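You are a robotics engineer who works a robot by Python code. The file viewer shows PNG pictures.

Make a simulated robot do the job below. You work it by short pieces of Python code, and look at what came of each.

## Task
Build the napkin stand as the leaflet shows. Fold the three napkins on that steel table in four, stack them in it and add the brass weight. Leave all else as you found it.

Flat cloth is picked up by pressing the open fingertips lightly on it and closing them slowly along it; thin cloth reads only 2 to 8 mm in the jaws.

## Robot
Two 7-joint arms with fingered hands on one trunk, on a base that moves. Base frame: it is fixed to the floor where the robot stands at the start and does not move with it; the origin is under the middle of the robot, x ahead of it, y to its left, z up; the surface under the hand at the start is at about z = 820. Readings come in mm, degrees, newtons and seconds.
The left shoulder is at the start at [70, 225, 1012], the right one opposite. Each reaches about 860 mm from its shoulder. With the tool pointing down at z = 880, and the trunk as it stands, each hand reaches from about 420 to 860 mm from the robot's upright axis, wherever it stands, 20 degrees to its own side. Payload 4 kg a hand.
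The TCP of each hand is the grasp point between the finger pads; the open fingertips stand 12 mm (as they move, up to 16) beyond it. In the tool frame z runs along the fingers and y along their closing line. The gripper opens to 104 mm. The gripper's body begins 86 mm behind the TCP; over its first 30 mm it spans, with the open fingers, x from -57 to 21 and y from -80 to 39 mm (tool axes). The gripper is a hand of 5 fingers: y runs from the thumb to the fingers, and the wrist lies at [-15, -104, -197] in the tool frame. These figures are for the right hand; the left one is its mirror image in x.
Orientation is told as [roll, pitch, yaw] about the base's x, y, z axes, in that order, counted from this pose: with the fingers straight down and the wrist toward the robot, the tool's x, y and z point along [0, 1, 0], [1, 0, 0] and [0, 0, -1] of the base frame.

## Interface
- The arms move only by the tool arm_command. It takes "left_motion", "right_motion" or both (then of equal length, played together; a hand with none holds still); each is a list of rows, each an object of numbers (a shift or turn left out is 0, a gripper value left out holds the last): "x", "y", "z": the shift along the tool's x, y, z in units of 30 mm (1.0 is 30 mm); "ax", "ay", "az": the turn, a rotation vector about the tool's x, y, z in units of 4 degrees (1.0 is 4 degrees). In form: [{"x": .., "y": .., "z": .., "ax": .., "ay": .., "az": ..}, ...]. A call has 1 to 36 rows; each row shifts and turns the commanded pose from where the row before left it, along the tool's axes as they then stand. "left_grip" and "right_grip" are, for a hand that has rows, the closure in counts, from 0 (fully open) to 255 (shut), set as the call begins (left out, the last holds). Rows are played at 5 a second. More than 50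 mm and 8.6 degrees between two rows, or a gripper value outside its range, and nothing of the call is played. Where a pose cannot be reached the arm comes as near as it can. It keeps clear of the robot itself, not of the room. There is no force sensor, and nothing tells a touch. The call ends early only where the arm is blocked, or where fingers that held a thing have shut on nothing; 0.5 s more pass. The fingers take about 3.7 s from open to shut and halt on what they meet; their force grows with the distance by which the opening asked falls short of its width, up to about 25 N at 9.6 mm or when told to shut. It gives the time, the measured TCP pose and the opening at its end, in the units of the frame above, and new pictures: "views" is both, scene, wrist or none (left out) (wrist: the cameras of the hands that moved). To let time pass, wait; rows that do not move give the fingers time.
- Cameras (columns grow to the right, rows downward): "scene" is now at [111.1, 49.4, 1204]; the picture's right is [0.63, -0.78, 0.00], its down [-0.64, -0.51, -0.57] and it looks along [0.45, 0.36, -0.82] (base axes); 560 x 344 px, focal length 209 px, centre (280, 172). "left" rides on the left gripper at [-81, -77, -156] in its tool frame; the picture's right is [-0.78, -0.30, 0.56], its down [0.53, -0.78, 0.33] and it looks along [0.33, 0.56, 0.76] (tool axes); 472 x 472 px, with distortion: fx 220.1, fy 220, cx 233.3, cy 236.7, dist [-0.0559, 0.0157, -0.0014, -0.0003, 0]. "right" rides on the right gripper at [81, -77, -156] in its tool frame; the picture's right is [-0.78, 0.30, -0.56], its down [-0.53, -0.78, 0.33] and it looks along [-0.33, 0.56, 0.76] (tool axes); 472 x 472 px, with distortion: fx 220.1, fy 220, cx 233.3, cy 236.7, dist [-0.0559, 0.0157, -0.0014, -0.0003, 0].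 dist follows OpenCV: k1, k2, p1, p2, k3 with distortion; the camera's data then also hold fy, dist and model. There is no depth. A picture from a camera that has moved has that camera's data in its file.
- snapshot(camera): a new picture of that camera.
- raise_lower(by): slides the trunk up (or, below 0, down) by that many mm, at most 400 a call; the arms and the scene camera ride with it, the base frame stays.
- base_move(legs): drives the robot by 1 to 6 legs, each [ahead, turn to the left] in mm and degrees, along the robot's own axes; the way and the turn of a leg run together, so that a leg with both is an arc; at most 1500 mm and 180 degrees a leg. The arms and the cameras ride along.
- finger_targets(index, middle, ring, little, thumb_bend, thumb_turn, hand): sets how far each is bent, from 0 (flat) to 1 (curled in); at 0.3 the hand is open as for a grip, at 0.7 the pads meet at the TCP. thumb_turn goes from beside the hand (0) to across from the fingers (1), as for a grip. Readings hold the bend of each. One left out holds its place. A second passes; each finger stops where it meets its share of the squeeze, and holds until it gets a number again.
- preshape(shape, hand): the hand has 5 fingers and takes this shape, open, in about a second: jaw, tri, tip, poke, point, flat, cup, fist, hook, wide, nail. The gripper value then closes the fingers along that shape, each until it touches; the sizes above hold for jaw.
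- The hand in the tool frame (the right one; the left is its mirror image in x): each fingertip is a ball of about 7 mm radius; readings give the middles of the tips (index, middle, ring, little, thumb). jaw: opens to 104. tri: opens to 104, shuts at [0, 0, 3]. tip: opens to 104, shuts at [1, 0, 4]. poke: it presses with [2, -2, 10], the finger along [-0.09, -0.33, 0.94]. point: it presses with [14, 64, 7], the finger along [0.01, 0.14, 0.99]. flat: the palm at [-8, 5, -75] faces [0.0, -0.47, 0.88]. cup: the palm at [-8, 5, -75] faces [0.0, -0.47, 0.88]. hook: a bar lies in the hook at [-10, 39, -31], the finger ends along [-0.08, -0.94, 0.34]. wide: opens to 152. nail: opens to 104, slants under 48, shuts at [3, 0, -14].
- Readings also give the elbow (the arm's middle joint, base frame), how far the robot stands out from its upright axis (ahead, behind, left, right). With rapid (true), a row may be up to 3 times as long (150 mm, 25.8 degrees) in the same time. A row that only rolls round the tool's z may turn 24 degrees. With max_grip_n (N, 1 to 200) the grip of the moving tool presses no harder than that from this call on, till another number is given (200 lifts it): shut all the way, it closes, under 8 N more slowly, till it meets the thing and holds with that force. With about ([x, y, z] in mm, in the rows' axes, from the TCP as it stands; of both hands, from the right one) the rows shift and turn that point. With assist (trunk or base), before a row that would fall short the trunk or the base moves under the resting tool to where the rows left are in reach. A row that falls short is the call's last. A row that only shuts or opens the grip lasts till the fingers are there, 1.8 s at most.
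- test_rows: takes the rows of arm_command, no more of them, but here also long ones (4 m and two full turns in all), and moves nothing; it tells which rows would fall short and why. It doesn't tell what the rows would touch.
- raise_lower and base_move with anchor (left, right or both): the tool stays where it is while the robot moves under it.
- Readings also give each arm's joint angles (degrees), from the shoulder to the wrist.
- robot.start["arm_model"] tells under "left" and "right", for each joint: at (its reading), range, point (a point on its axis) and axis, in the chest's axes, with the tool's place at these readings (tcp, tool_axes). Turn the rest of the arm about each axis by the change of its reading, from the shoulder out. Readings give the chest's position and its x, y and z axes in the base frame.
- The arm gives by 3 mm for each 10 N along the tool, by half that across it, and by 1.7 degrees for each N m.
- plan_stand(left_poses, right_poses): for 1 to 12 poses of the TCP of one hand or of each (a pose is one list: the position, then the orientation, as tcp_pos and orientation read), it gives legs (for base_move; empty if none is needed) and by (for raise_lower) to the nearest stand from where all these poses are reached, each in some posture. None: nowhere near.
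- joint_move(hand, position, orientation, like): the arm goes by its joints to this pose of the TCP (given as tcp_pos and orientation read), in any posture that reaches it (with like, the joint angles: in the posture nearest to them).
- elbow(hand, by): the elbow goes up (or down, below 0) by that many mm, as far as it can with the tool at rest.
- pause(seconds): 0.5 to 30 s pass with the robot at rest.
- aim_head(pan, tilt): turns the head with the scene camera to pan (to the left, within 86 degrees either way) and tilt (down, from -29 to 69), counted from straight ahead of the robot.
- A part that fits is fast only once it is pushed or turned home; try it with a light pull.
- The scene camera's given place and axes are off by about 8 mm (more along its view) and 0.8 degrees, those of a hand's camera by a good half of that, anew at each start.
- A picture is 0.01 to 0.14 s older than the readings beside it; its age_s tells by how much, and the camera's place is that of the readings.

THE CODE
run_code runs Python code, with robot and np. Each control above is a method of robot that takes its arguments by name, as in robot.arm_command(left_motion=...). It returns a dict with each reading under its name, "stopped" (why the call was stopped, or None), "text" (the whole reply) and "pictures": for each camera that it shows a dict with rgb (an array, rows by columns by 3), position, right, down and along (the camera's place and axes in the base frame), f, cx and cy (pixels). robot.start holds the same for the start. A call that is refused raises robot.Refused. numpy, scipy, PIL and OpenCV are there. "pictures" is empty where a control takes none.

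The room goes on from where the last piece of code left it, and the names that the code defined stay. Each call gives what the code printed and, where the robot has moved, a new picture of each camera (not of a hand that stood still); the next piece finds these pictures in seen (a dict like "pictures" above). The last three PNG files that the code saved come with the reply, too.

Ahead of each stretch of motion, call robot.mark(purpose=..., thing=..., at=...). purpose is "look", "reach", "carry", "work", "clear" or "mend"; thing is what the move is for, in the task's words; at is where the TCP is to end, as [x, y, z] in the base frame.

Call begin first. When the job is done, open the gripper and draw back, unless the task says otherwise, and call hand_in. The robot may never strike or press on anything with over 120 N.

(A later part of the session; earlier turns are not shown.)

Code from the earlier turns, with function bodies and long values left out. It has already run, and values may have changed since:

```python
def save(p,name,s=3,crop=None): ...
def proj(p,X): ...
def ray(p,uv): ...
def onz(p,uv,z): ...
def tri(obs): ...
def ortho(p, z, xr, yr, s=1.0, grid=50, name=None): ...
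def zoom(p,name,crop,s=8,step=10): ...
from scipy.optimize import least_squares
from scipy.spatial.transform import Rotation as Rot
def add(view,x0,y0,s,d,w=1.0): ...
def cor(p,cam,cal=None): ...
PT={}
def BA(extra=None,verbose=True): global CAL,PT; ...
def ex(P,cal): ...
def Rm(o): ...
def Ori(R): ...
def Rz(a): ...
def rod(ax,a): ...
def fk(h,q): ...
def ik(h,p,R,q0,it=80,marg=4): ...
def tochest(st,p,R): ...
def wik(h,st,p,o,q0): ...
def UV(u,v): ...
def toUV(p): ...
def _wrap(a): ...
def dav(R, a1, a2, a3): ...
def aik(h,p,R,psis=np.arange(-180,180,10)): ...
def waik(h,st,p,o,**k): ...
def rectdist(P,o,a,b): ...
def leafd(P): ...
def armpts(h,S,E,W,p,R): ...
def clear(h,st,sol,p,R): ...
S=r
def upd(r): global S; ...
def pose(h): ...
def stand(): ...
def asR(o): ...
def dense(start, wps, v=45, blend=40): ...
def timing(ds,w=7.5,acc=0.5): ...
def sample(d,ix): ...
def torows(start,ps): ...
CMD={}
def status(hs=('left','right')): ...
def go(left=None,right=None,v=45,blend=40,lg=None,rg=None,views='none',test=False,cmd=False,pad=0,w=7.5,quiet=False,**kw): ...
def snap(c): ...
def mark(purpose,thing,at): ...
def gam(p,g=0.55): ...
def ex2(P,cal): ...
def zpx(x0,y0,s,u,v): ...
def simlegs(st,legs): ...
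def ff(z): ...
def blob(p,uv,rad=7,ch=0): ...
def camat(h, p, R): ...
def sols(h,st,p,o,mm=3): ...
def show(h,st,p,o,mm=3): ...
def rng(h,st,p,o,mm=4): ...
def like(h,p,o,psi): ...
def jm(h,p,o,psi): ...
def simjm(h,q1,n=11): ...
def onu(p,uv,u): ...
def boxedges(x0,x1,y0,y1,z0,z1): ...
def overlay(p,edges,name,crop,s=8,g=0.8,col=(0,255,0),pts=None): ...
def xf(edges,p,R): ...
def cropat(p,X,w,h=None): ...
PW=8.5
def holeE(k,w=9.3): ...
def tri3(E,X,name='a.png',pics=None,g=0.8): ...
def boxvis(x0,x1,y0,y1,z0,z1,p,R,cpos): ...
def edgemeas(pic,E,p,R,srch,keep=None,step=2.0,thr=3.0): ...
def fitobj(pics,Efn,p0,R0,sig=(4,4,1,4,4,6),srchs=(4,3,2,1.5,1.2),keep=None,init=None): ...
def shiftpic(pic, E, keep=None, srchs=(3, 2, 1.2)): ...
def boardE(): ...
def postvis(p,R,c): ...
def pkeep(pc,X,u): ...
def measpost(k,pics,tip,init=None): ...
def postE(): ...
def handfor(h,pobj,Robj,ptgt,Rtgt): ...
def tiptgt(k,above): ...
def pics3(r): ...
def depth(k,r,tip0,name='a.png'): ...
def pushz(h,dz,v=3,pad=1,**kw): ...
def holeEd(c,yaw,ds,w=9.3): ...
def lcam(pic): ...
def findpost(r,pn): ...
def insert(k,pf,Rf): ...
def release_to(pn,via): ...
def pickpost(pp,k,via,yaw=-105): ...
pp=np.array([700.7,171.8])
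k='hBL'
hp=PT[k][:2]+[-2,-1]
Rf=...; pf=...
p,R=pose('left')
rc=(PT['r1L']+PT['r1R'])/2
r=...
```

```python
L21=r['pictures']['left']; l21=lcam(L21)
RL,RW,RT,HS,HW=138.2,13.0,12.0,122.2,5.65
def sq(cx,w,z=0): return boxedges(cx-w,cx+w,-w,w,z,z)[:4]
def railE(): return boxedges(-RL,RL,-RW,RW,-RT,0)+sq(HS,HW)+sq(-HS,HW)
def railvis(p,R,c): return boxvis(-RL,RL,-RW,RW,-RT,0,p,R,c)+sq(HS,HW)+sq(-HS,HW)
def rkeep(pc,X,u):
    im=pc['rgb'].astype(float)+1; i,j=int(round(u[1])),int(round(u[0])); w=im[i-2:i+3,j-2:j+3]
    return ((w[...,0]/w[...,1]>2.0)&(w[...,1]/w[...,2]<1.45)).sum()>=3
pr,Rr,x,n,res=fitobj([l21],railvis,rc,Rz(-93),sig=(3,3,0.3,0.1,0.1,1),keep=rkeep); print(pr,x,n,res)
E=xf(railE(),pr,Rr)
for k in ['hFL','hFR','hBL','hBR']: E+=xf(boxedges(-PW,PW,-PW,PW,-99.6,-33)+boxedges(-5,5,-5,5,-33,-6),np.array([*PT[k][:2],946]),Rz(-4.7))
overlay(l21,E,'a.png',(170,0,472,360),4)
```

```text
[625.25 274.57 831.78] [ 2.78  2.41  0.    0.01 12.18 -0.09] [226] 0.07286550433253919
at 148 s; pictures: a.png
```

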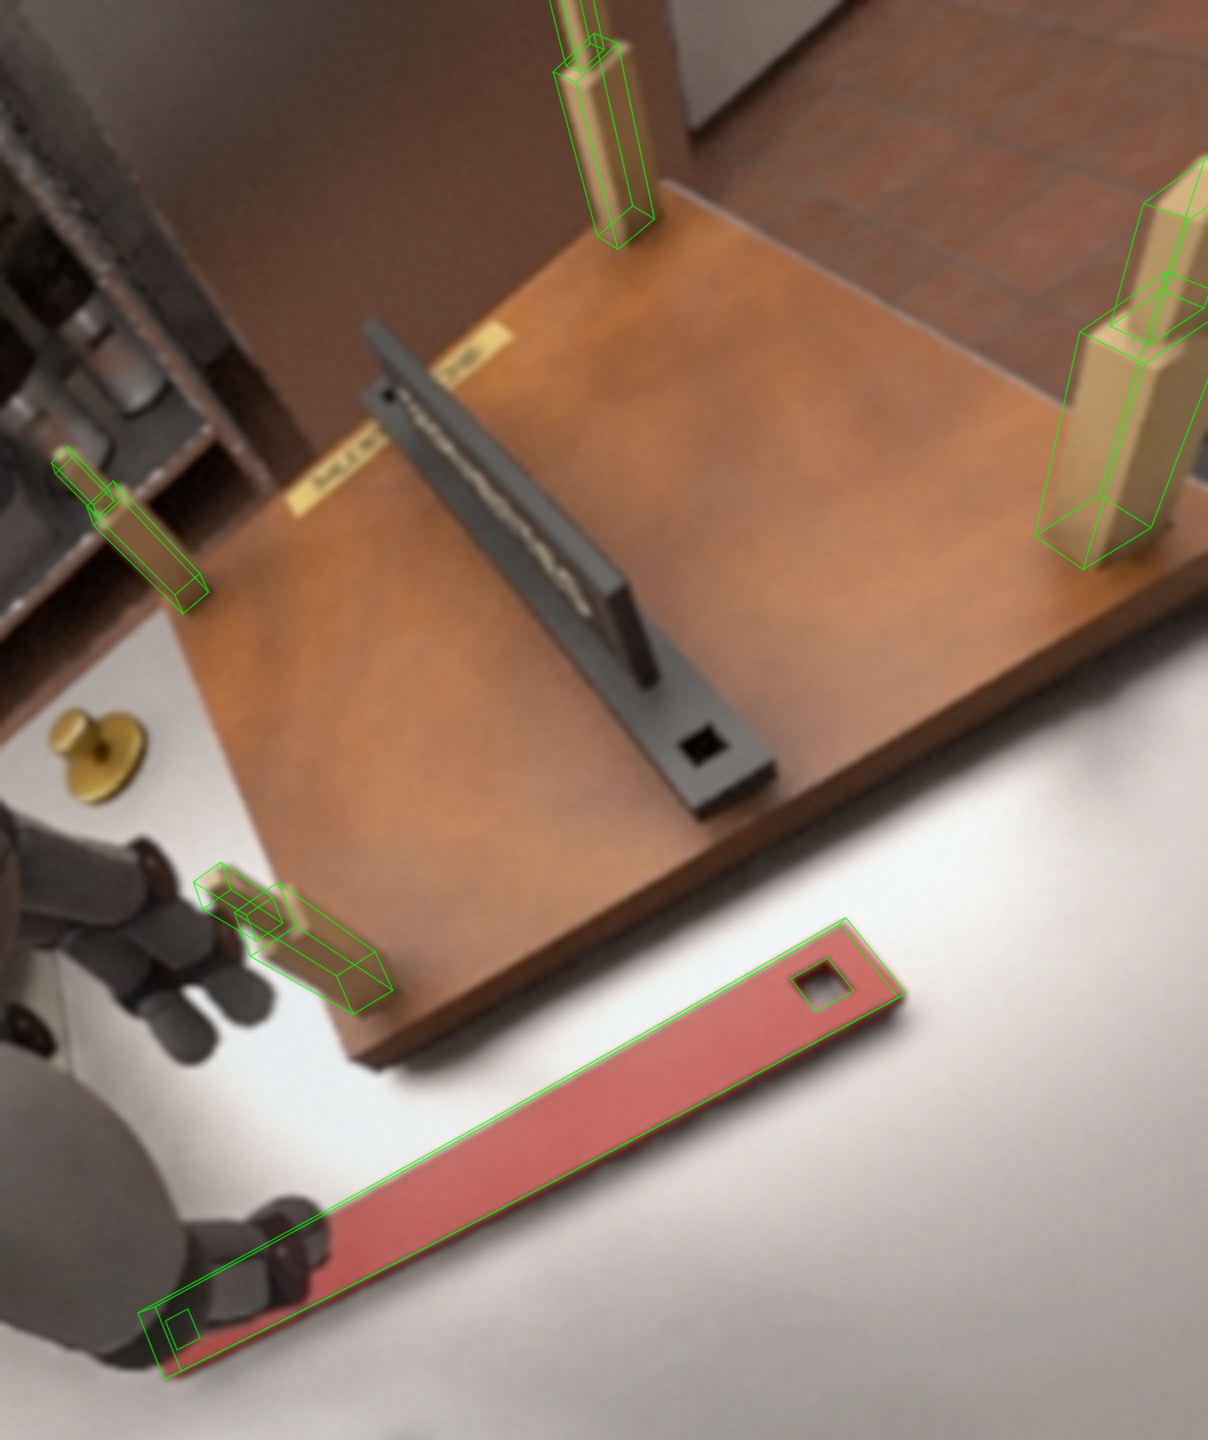

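```python
def cauchy(r,c=1.5): return np.sign(r)*c*np.sqrt(np.log1p((r/c)**2))
def fitobj(pics,Efn,p0,R0,sig=(4,4,1,4,4,6),srchs=(4,3,2,1.5,1.2),keep=None,init=None):
    x=np.zeros(6) if init is None else np.array(init,float); sig=np.array(sig,float)
    PR=lambda x:(p0+x[:3],Rot.from_rotvec(np.radians(x[3:])).as_matrix()@R0)
    for sr in srchs:
        p,R=PR(x); M=[edgemeas(pc,Efn(p,R,pc['position']),p,R,sr*(1 if np.linalg.norm(pc['position']-p)<330 else 0.65),(lambda X,u,pc=pc:keep(pc,X,u)) if keep else None) for pc in pics]
        def f(x):
            p,R=PR(x); return np.concatenate([cauchy(((proj(pc,m[0]@R.T+p)-m[1])*m[2]).sum(1)*m[3]/0.5)*0.5 for pc,m in zip(pics,M) if len(m[0])]+[x/sig])
        s=least_squares(f,x); x=s.x
    return (*PR(x),x,[len(m[0]) for m in M],np.median(np.abs(s.fun)))
g=np.array([624.0,273.0])
mark('reach','red rail',[*g,831])
r=go(left=[([*g,880],[0,0,-183],25),([*g,831],None,12)],lg=166,views='both',pad=1)
save(gam(r['pictures']['left'],0.8),'b.png',2)
r=upd(robot.arm_command(left_motion=[{'x':0}]*2,left_grip=255,max_grip_n=10)); status(['left']); print(S['left_fingertips'])
mark('carry','red rail',[429,292,925])
r=go(left=[([*g,855],[0,0,-183],8),([*g,880],None,20)],views='both',pad=1); print(S['left_fingertips'])
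L22=r['pictures']['left']; save(gam(L22,0.8),'a.png',3)
```

```text
left [623.5, 272.9, 832.2] [0.1, 0.1, 177.0] w 37.3 q [ 60.  29. -80.  42. 116. -61. -90.] E [811.0, 525.0, 1154.0]
stand [ 490.1  900.6  -97.7 1300.7] t 150.1 stopped None
  err left [-0.5 -0.1  1.2] [-0.1 -0.1 -0. ]
left [623.9, 272.4, 832.6] [0.2, 0.3, 177.0] w 19.2 q [ 60.  29. -80.  42. 116. -61. -90.] E [811.0, 524.0, 1154.0]
stand [ 490.1  900.6  -97.7 1300.6] t 152.0 stopped None
[[-8.6, 15.5, 4.2], [9.2, 15.3, 3.7], [24.8, -7.1, -61.4], [35.8, -7.2, -66.8], [-0.3, -20.4, 3.1]]
left [623.8, 273.5, 878.4] [-0.4, -0.2, 177.0] w 19.2 q [ 63.  34. -79.  52. 114. -63. -83.] E [837.0, 526.0, 1174.0]
stand [ 490.2  899.8  -97.7 1300.6] t 153.7 stopped None
  err left [-0.2  0.5 -1.6] [ 0.4  0.2 -0. ]
[[-8.6, 15.5, 4.2], [9.2, 15.3, 3.7], [24.9, -4.1, -66.0], [37.5, -6.1, -70.6], [-0.3, -20.4, 3.1]]
at 154 s; pictures: scene, left, b.png, a.png
```

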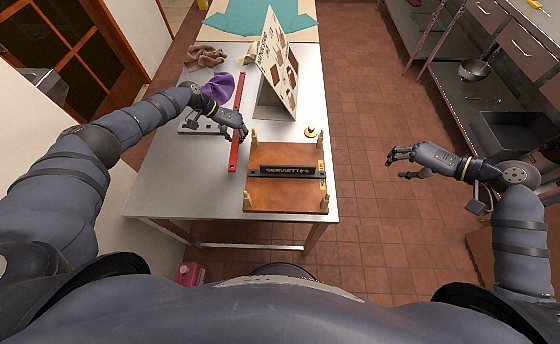

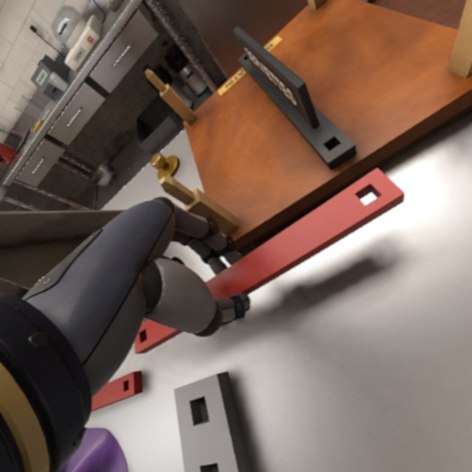

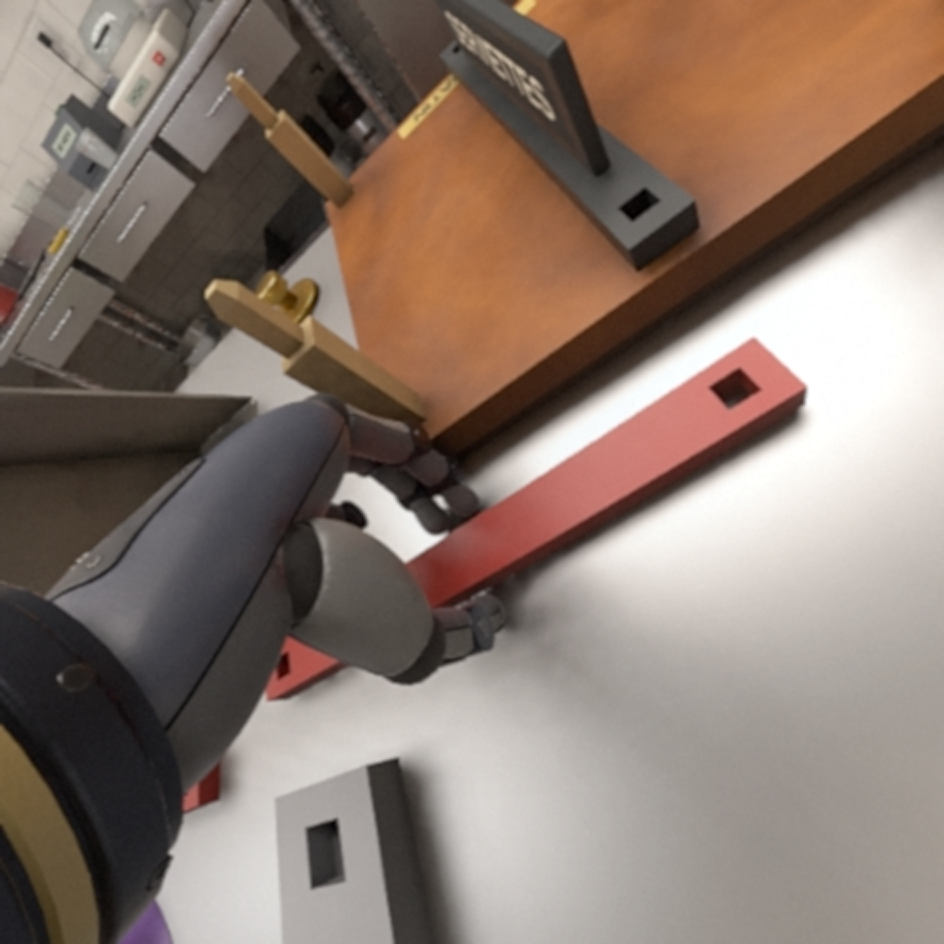

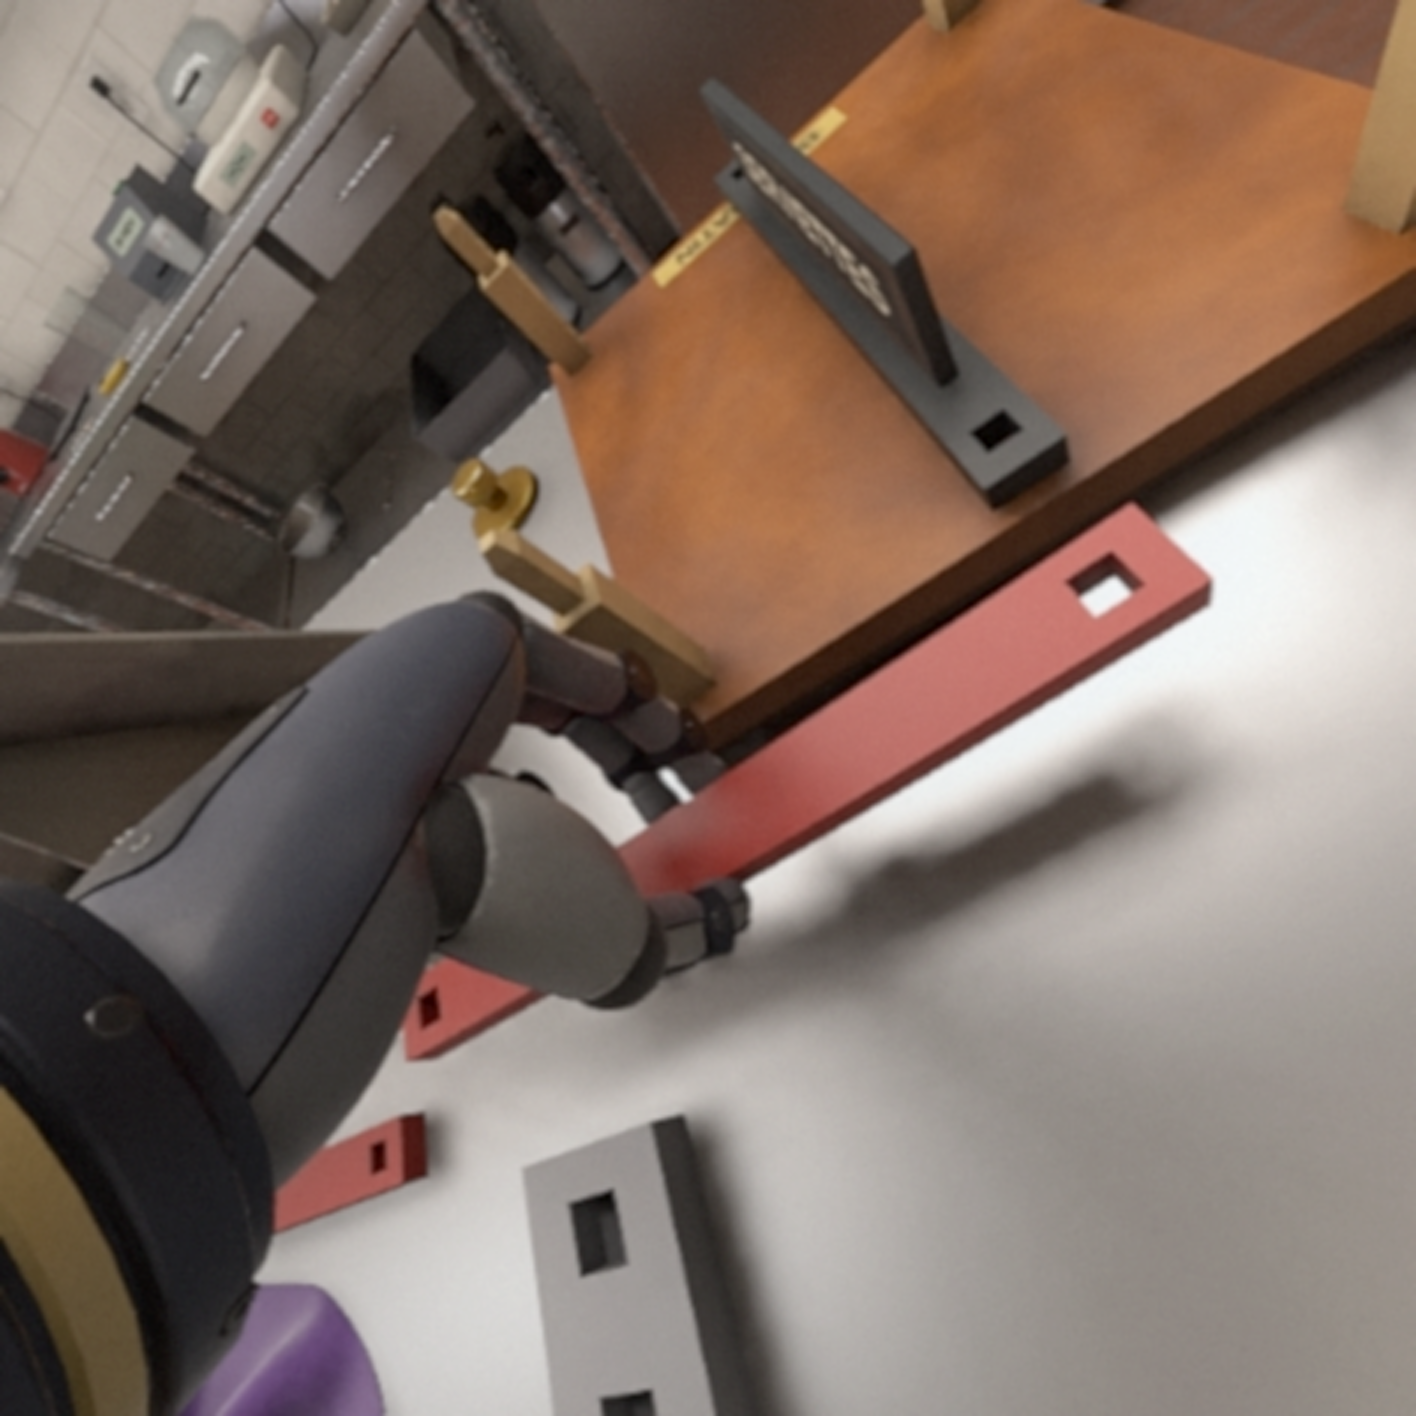

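```python
l22=lcam(L22); p,R=pose('left')
pr,Rr,x,n,res=fitobj([l22],railvis,p+[0,0,-0.8],Rz(-93),sig=(4,4,1.5,3,3,3),keep=rkeep); print(pr-p,x,n,res)
overlay(l22,xf(railE(),pr,Rr),'b.png',(120,150,420,370),5)
railR=np.array([*((PT['hFR']+PT['hBR'])/2)[:2],0]); yawR=np.degrees(np.arctan2(*(PT['hBR']-PT['hFR'])[1::-1])); print(railR,yawR)
a,Ra=handfor('left',pr,Rr,railR+[0,0,946+RT+8],Rz(yawR)); print(a,Ori(Ra))
INH=(R.T@(pr-p),R.T@Rr)
r=go(left=[([625,275,990],[0,0,-180]),([560,295,1000],[0,0,-125]),(a+[0,0,25],Ra),(a,Ra,12)],views='both',pad=2,blend=30,w=6); print(S['left_fingertips'])
```

```text
[3.33 0.24 0.33] [3.33 0.24 1.13 1.86 1.49 0.36] [291] 0.08011430133012444
[429.41 292.51   0.  ] -4.9451910478227745
[429.53 289.18 965.59] [  1.38   1.39 -95.28]
left [429.4, 288.7, 966.0] [1.2, 1.4, -95.2] w 19.2 q [ 74.  17. -92.  84.  40. -73.  78.] E [741.0, 484.0, 1214.0]
stand [ 489.8  900.   -97.7 1300.8] t 158.1 stopped None
  err left [-0.1 -0.5  0.4] [0.  0.2 0.1]
[[-8.6, 15.5, 4.2], [9.2, 15.3, 3.7], [24.9, -4.1, -66.0], [37.5, -6.1, -70.6], [-0.3, -20.4, 3.1]]
at 158 s; pictures: scene, left, b.png
```

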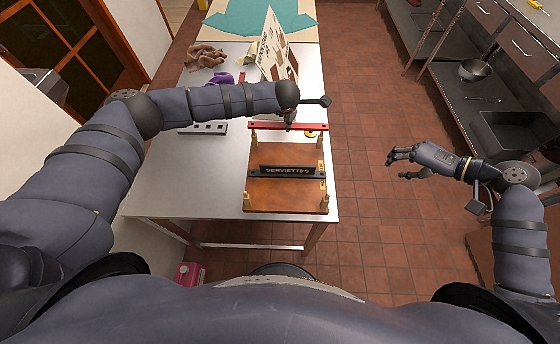

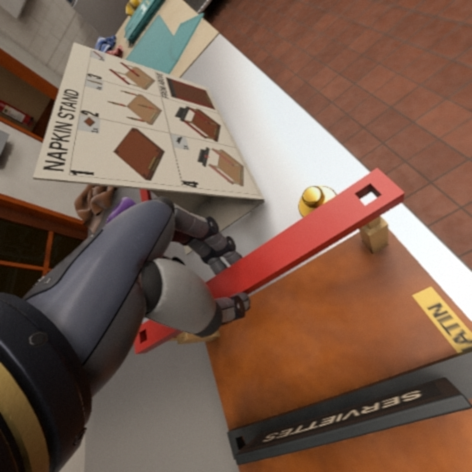

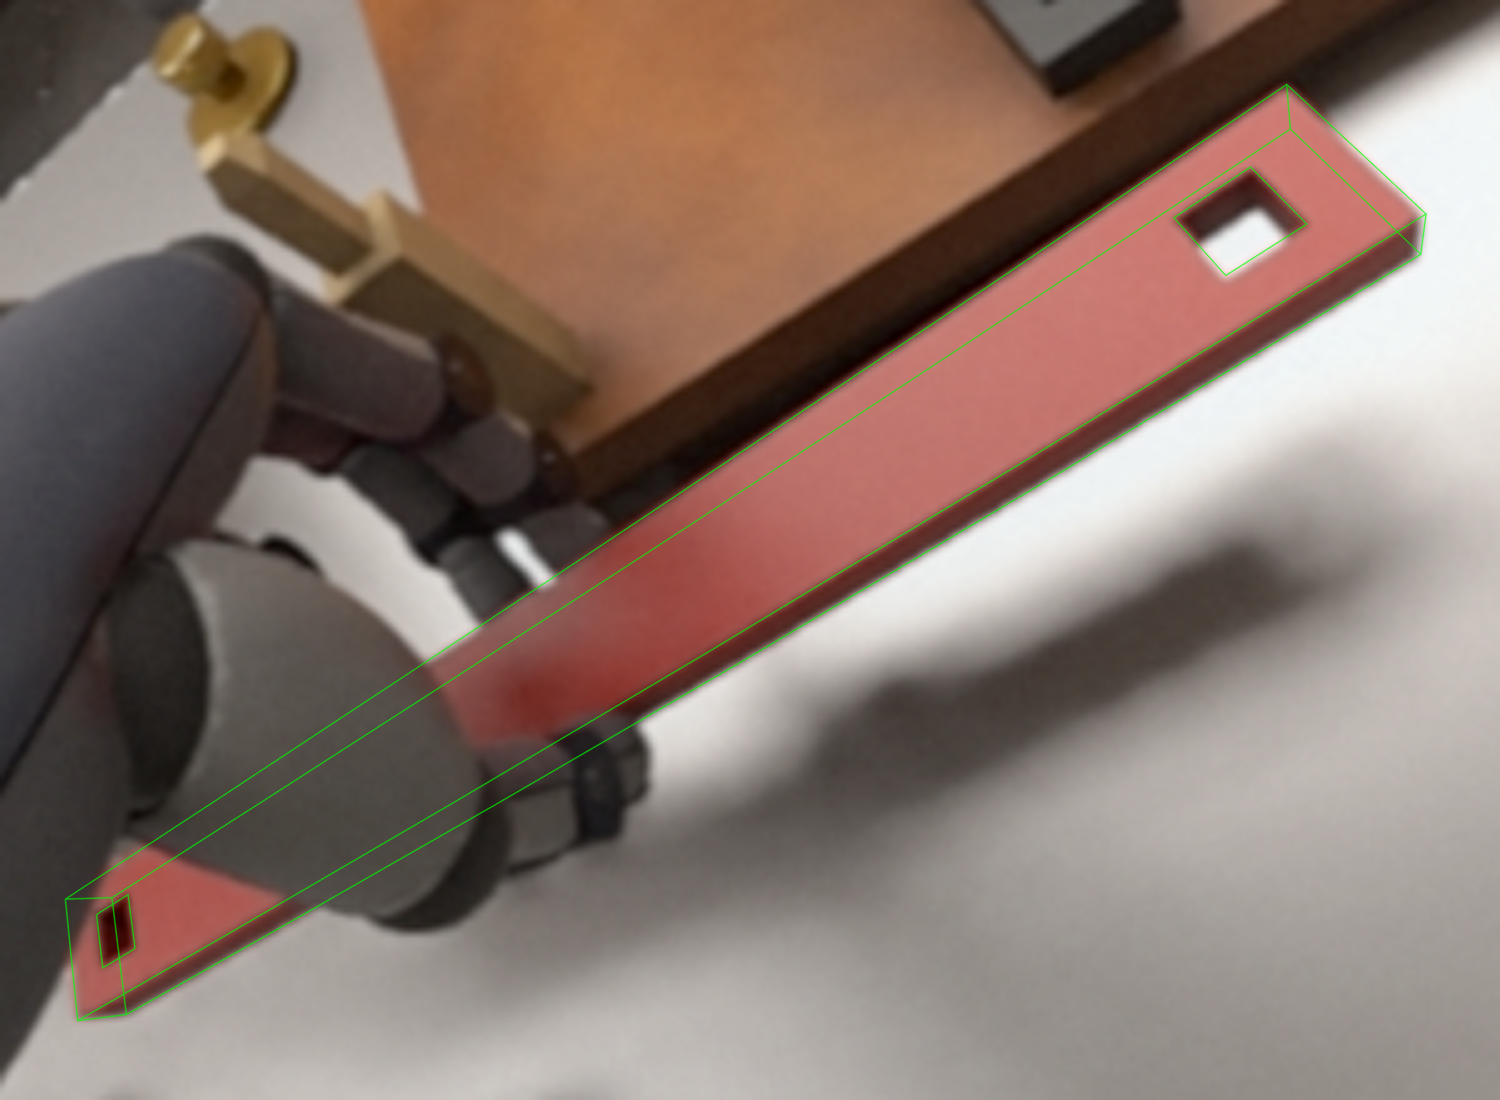

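```python
def standpost(p,R,c): return boxvis(-PW,PW,-PW,PW,-99.6,-34,p,R,c)+[e for e in boxvis(-5,5,-5,5,-34,-7,p,R,c) if abs(e[0][2]-e[1][2])>1]
def standE(): return boxedges(-PW,PW,-PW,PW,-99.6,-34)+boxedges(-5,5,-5,5,-34,-7)+boxedges(-2.5,2.5,-2.5,2.5,0,0)[:4]
def bkeep(pic):
    im=pic['rgb'].astype(float)+1
    def k(X,u):
        i,j=int(round(u[1])),int(round(u[0])); w=im[i-2:i+3,j-2:j+3]
        a=w[...,0]/w[...,1]; b=w[...,1]/w[...,2]
        return ((a>1.45)&(a<2.4)&(b>1.3)).sum()>=4
    return k
def refpics(ps):
    out=[]
    for pc in ps:
        q,d=shiftpic(pc,boardE(),keep=bkeep(pc)); print('shift',d,end=' '); out.append(q)
    print(); return out
def fitpost(ps,k):
    base=np.array([0,0,-115.])
    Ef=lambda p,R,c:[(a-base,b-base) for a,b in standpost(p-R@base,R,c)]
    p,R,x,n,res=fitobj(ps,Ef,np.array([*PT[k][:2],946.])+base,Rz(-4.8),sig=(.7,.7,.7,1,1,3),keep=lambda pc,X,u:pkeep(pc,X*[1,1,0],u),srchs=(2.5,2,1.5,1.2))
    tip=p-R@base; print(k,'tip off',(tip-[*PT[k][:2],946]).round(1),x,n); return tip,R
def views3(ps,E,X,names=('a.png','b.png','c.png'),ws=((340,260),(170,150),(120,90)),ss=(4,8,12)):
    for pc,nm,w,s in zip(ps,names,ws,ss): overlay(pc,E,nm,cropat(pc,X,*w),s)
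def measrail(r,ks,h='left',ps=None,zlow=None):
    ps=refpics(ps or pics3(r)); p,R=pose(h)
    pr,Rr,x,n,res=fitobj(ps,railvis,p+R@INH[0],R@INH[1],sig=(3,3,2,2,2,2),keep=rkeep,srchs=(3,2,1.5,1.2)); print('rail',pr,x,n,res)
    E=xf(railE(),pr,Rr); tips=[]
    for k in ks:
        t,Rp=fitpost(ps,k); tips.append(t); E+=xf(standE(),t,Rp)
        hs=[pr+Rr@np.array([s*HS,0,-RT]) for s in (-1,1)]; hh=min(hs,key=lambda a:np.linalg.norm(a-t)); print('   hole-tip',(hh-t).round(1),' hole-nominal',(hh-[*PT[k][:2],946]).round(1))
    views3(ps,E,pr-[0,0,30]); return pr,Rr,tips
pr,Rr,tips=measrail(r,['hFR','hBR'])
```

```text
shift [-0.42  0.3 ] shift [ 0.19 -0.34] shift [-0.07 -0.64] 
rail [428.25 291.14 964.6 ] [-1.03 -0.89 -1.82 -0.09 -0.86  0.22] [292, 131, 71] 0.09052948158582666
hFR tip off [ 0.2 -0.8 -0.4] [ 0.28 -0.01 -0.41  0.37 -0.03  1.39] [55, 54, 20]
   hole-tip [-1.4 -1.3  5.5]  hole-nominal [-1.2 -2.   5.1]
hBR tip off [-0.3  0.8 -0.3] [-0.03  0.12 -0.26 -0.31 -0.13 -0.01] [36, 50, 17]
   hole-tip [-0.6 -1.5  8.3]  hole-nominal [-0.8 -0.7  8.1]
at 158 s; pictures: a.png, b.png, c.png
```

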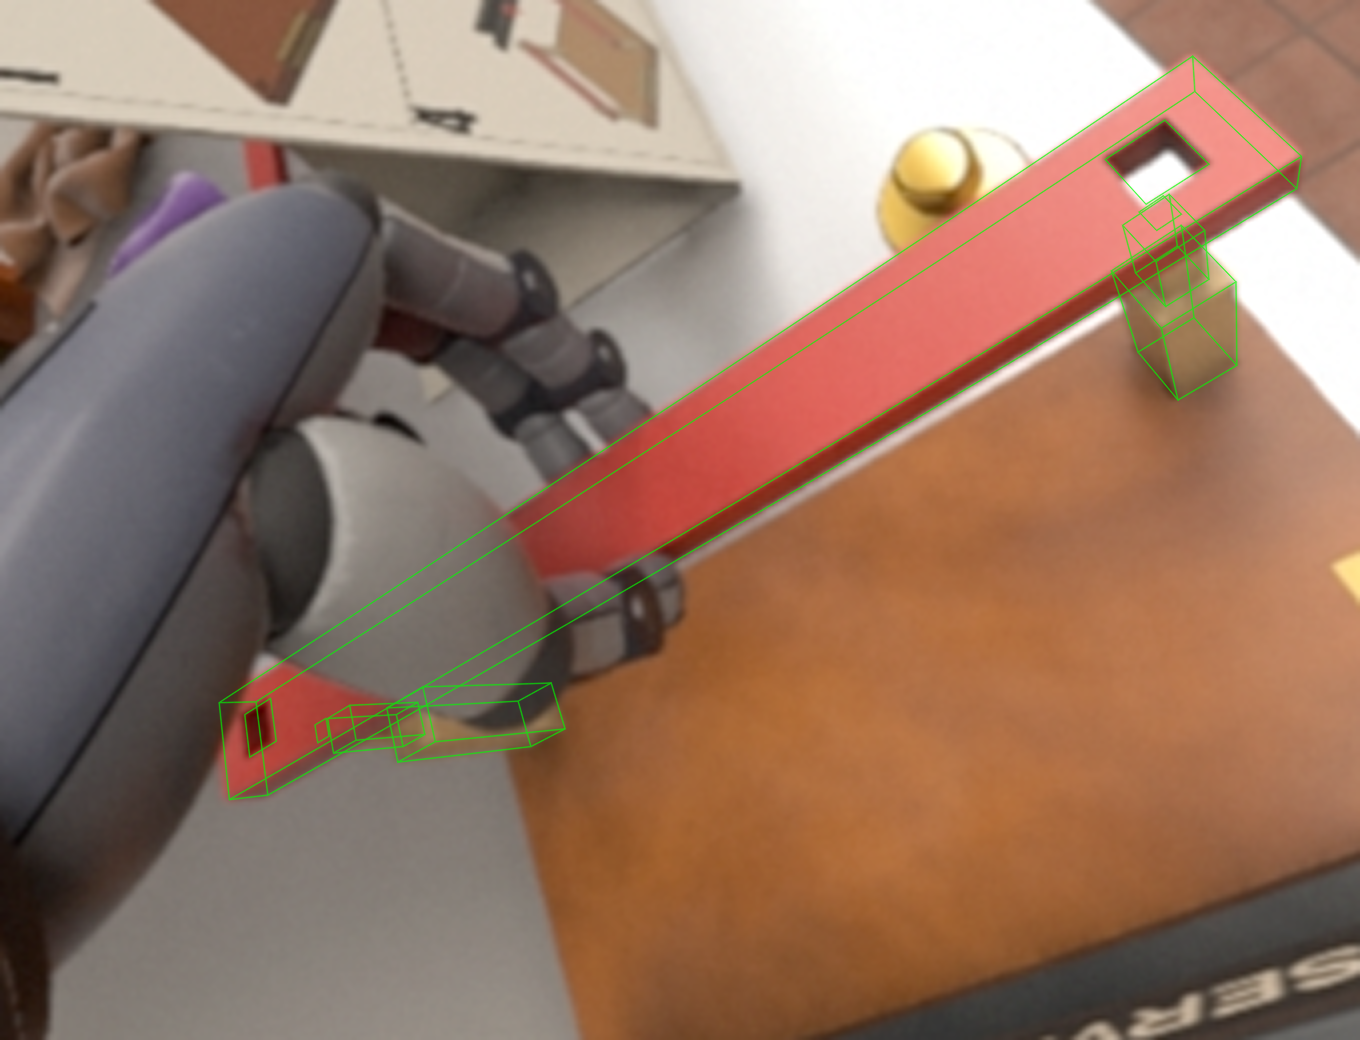

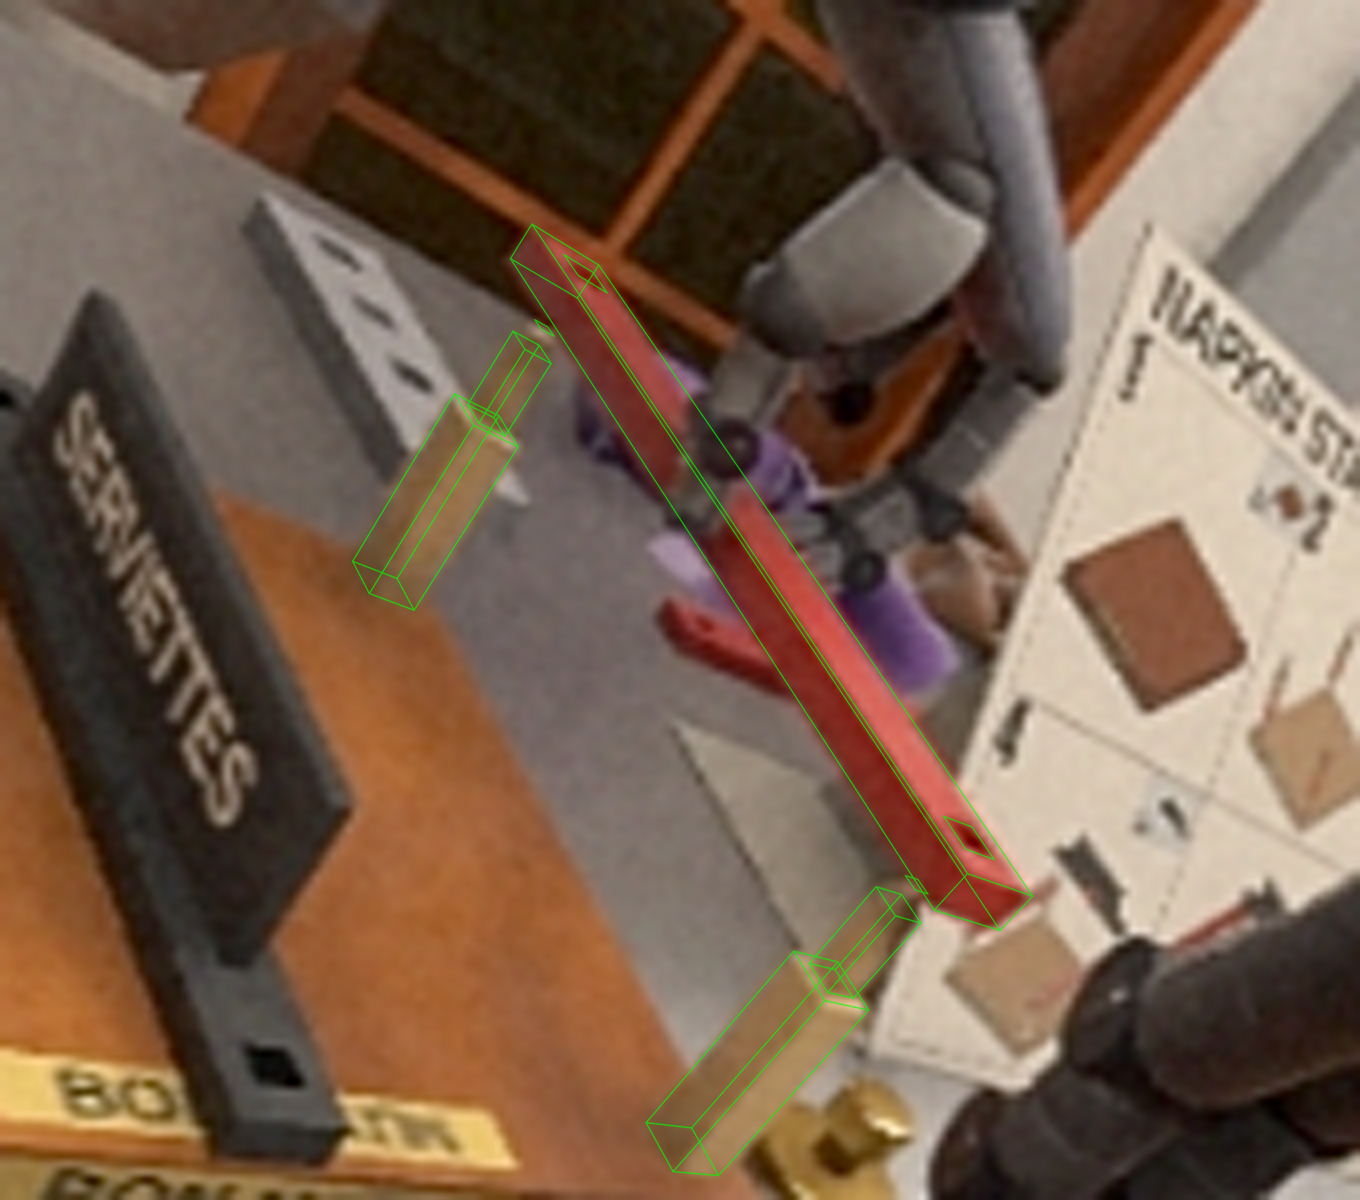

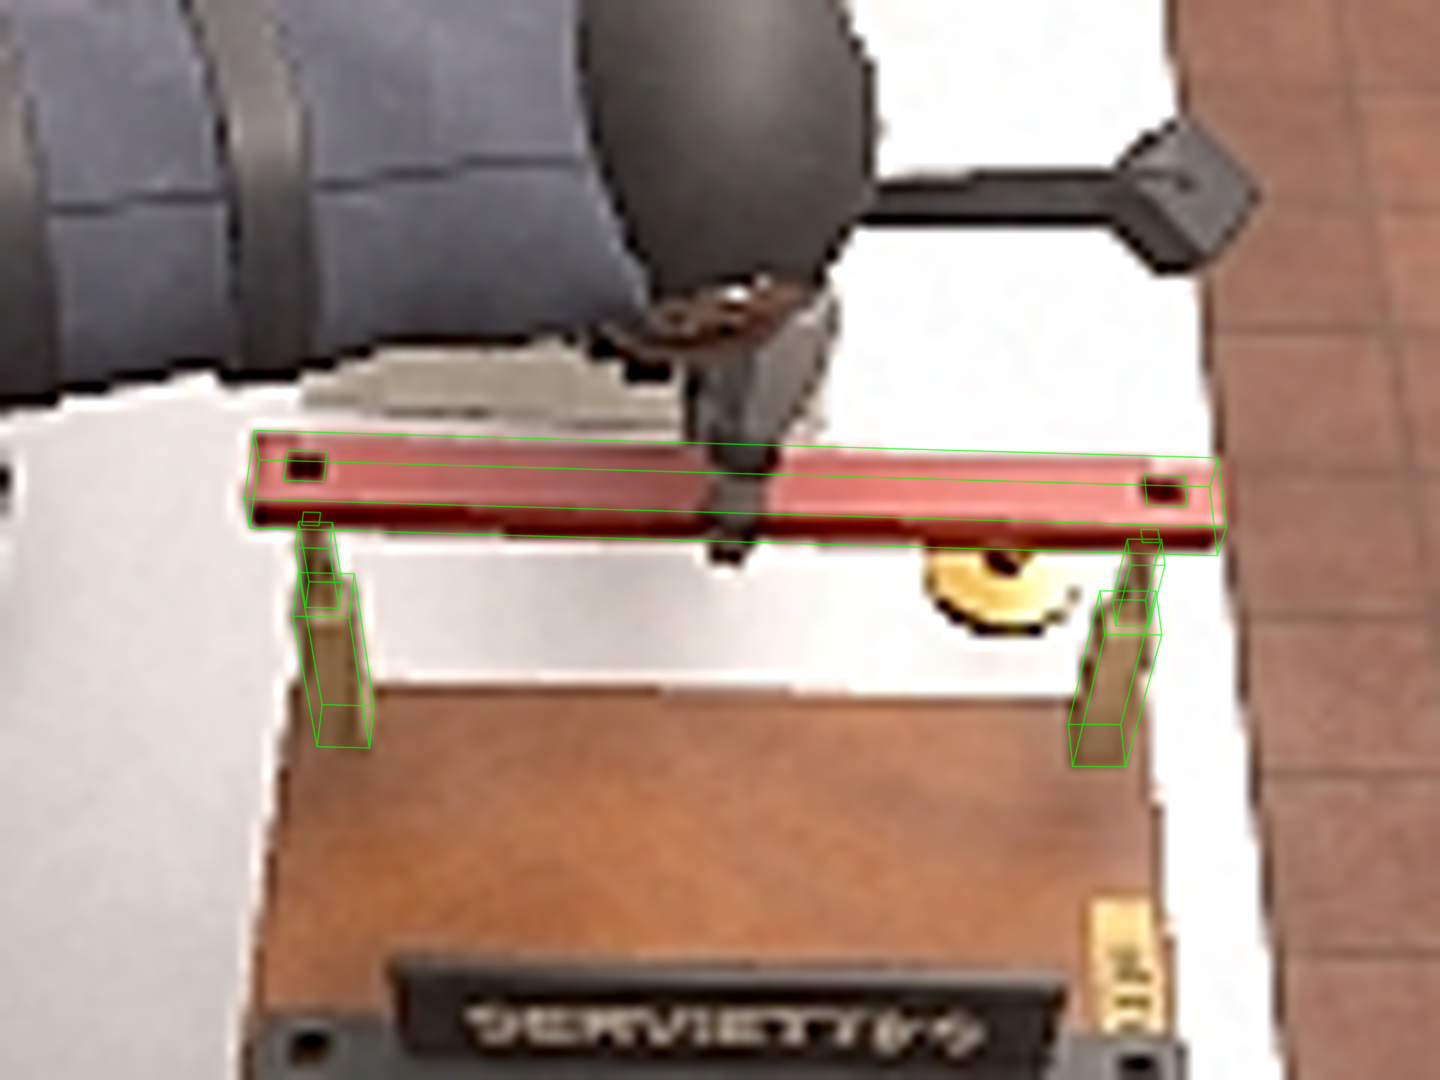

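```python
def seat(h,pr,Rr,tips,ks,ztop):
    t=[(tp[:2]+PT[k][:2])/2 for tp,k in zip(tips,ks)]; c=(t[0]+t[1])/2; d=t[1]-t[0]
    if d@Rr[:2,0]<0: d=-d
    Rt=Rz(np.degrees(np.arctan2(d[1],d[0])))
    a,Ra=handfor(h,pr,Rr,np.array([*c,946+RT+3]),Rt); b=a-[0,0,946+RT+3-ztop]
    r=go(**{h:[(a,Ra,3),(a-[0,0,14],Ra,3.5),(b,Ra,6)]},views='both',pad=1,w=2,blend=0); print(S[h+'_fingertips']); return r
mark('work','red rail',[430,290,923])
r=seat('left',pr,Rr,tips,['hFR','hBR'],921.5)
pr,Rr,tips=measrail(r,['hFR','hBR'])
```

```text
left [430.7, 289.5, 925.0] [0.4, 1.3, -95.3] w 20.8 q [ 71.  17. -94.  81.  37. -68.  79.] E [738.0, 489.0, 1195.0]
stand [ 490.   900.5  -97.7 1300.6] t 160.6 stopped None
  err left [ 0.1 -0.6  2.1] [-0.1  0.1  0.1]
[[-8.6, 15.5, 4.2], [9.2, 15.3, 3.7], [24.9, -4.1, -66.0], [37.5, -6.1, -70.6], [-0.3, -20.4, 3.1]]
shift [-0.61  0.03] shift [ 0.21 -0.27] shift [-0.08 -0.63] 
rail [430.12 291.89 924.2 ] [-0.48 -0.94 -1.22  0.14 -1.11 -0.03] [226, 135, 75] 0.11759653227278372
hFR tip off [ 0.1  0.1 -0.7] [-0.2  -0.09 -0.69 -0.08  0.16 -0.6 ] [39, 45, 9]
   hole-tip [  0.5  -0.6 -33.4]  hole-nominal [  0.6  -0.5 -34.1]
hBR tip off [ 0.1  0.4 -0.2] [ 0.04  0.32 -0.16 -0.06  0.03  0.65] [39, 39, 10]
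   hole-tip [  0.8  -1.1 -33.4]  hole-nominal [  0.9  -0.7 -33.5]
at 161 s; pictures: scene, left, a.png, b.png, c.png
```

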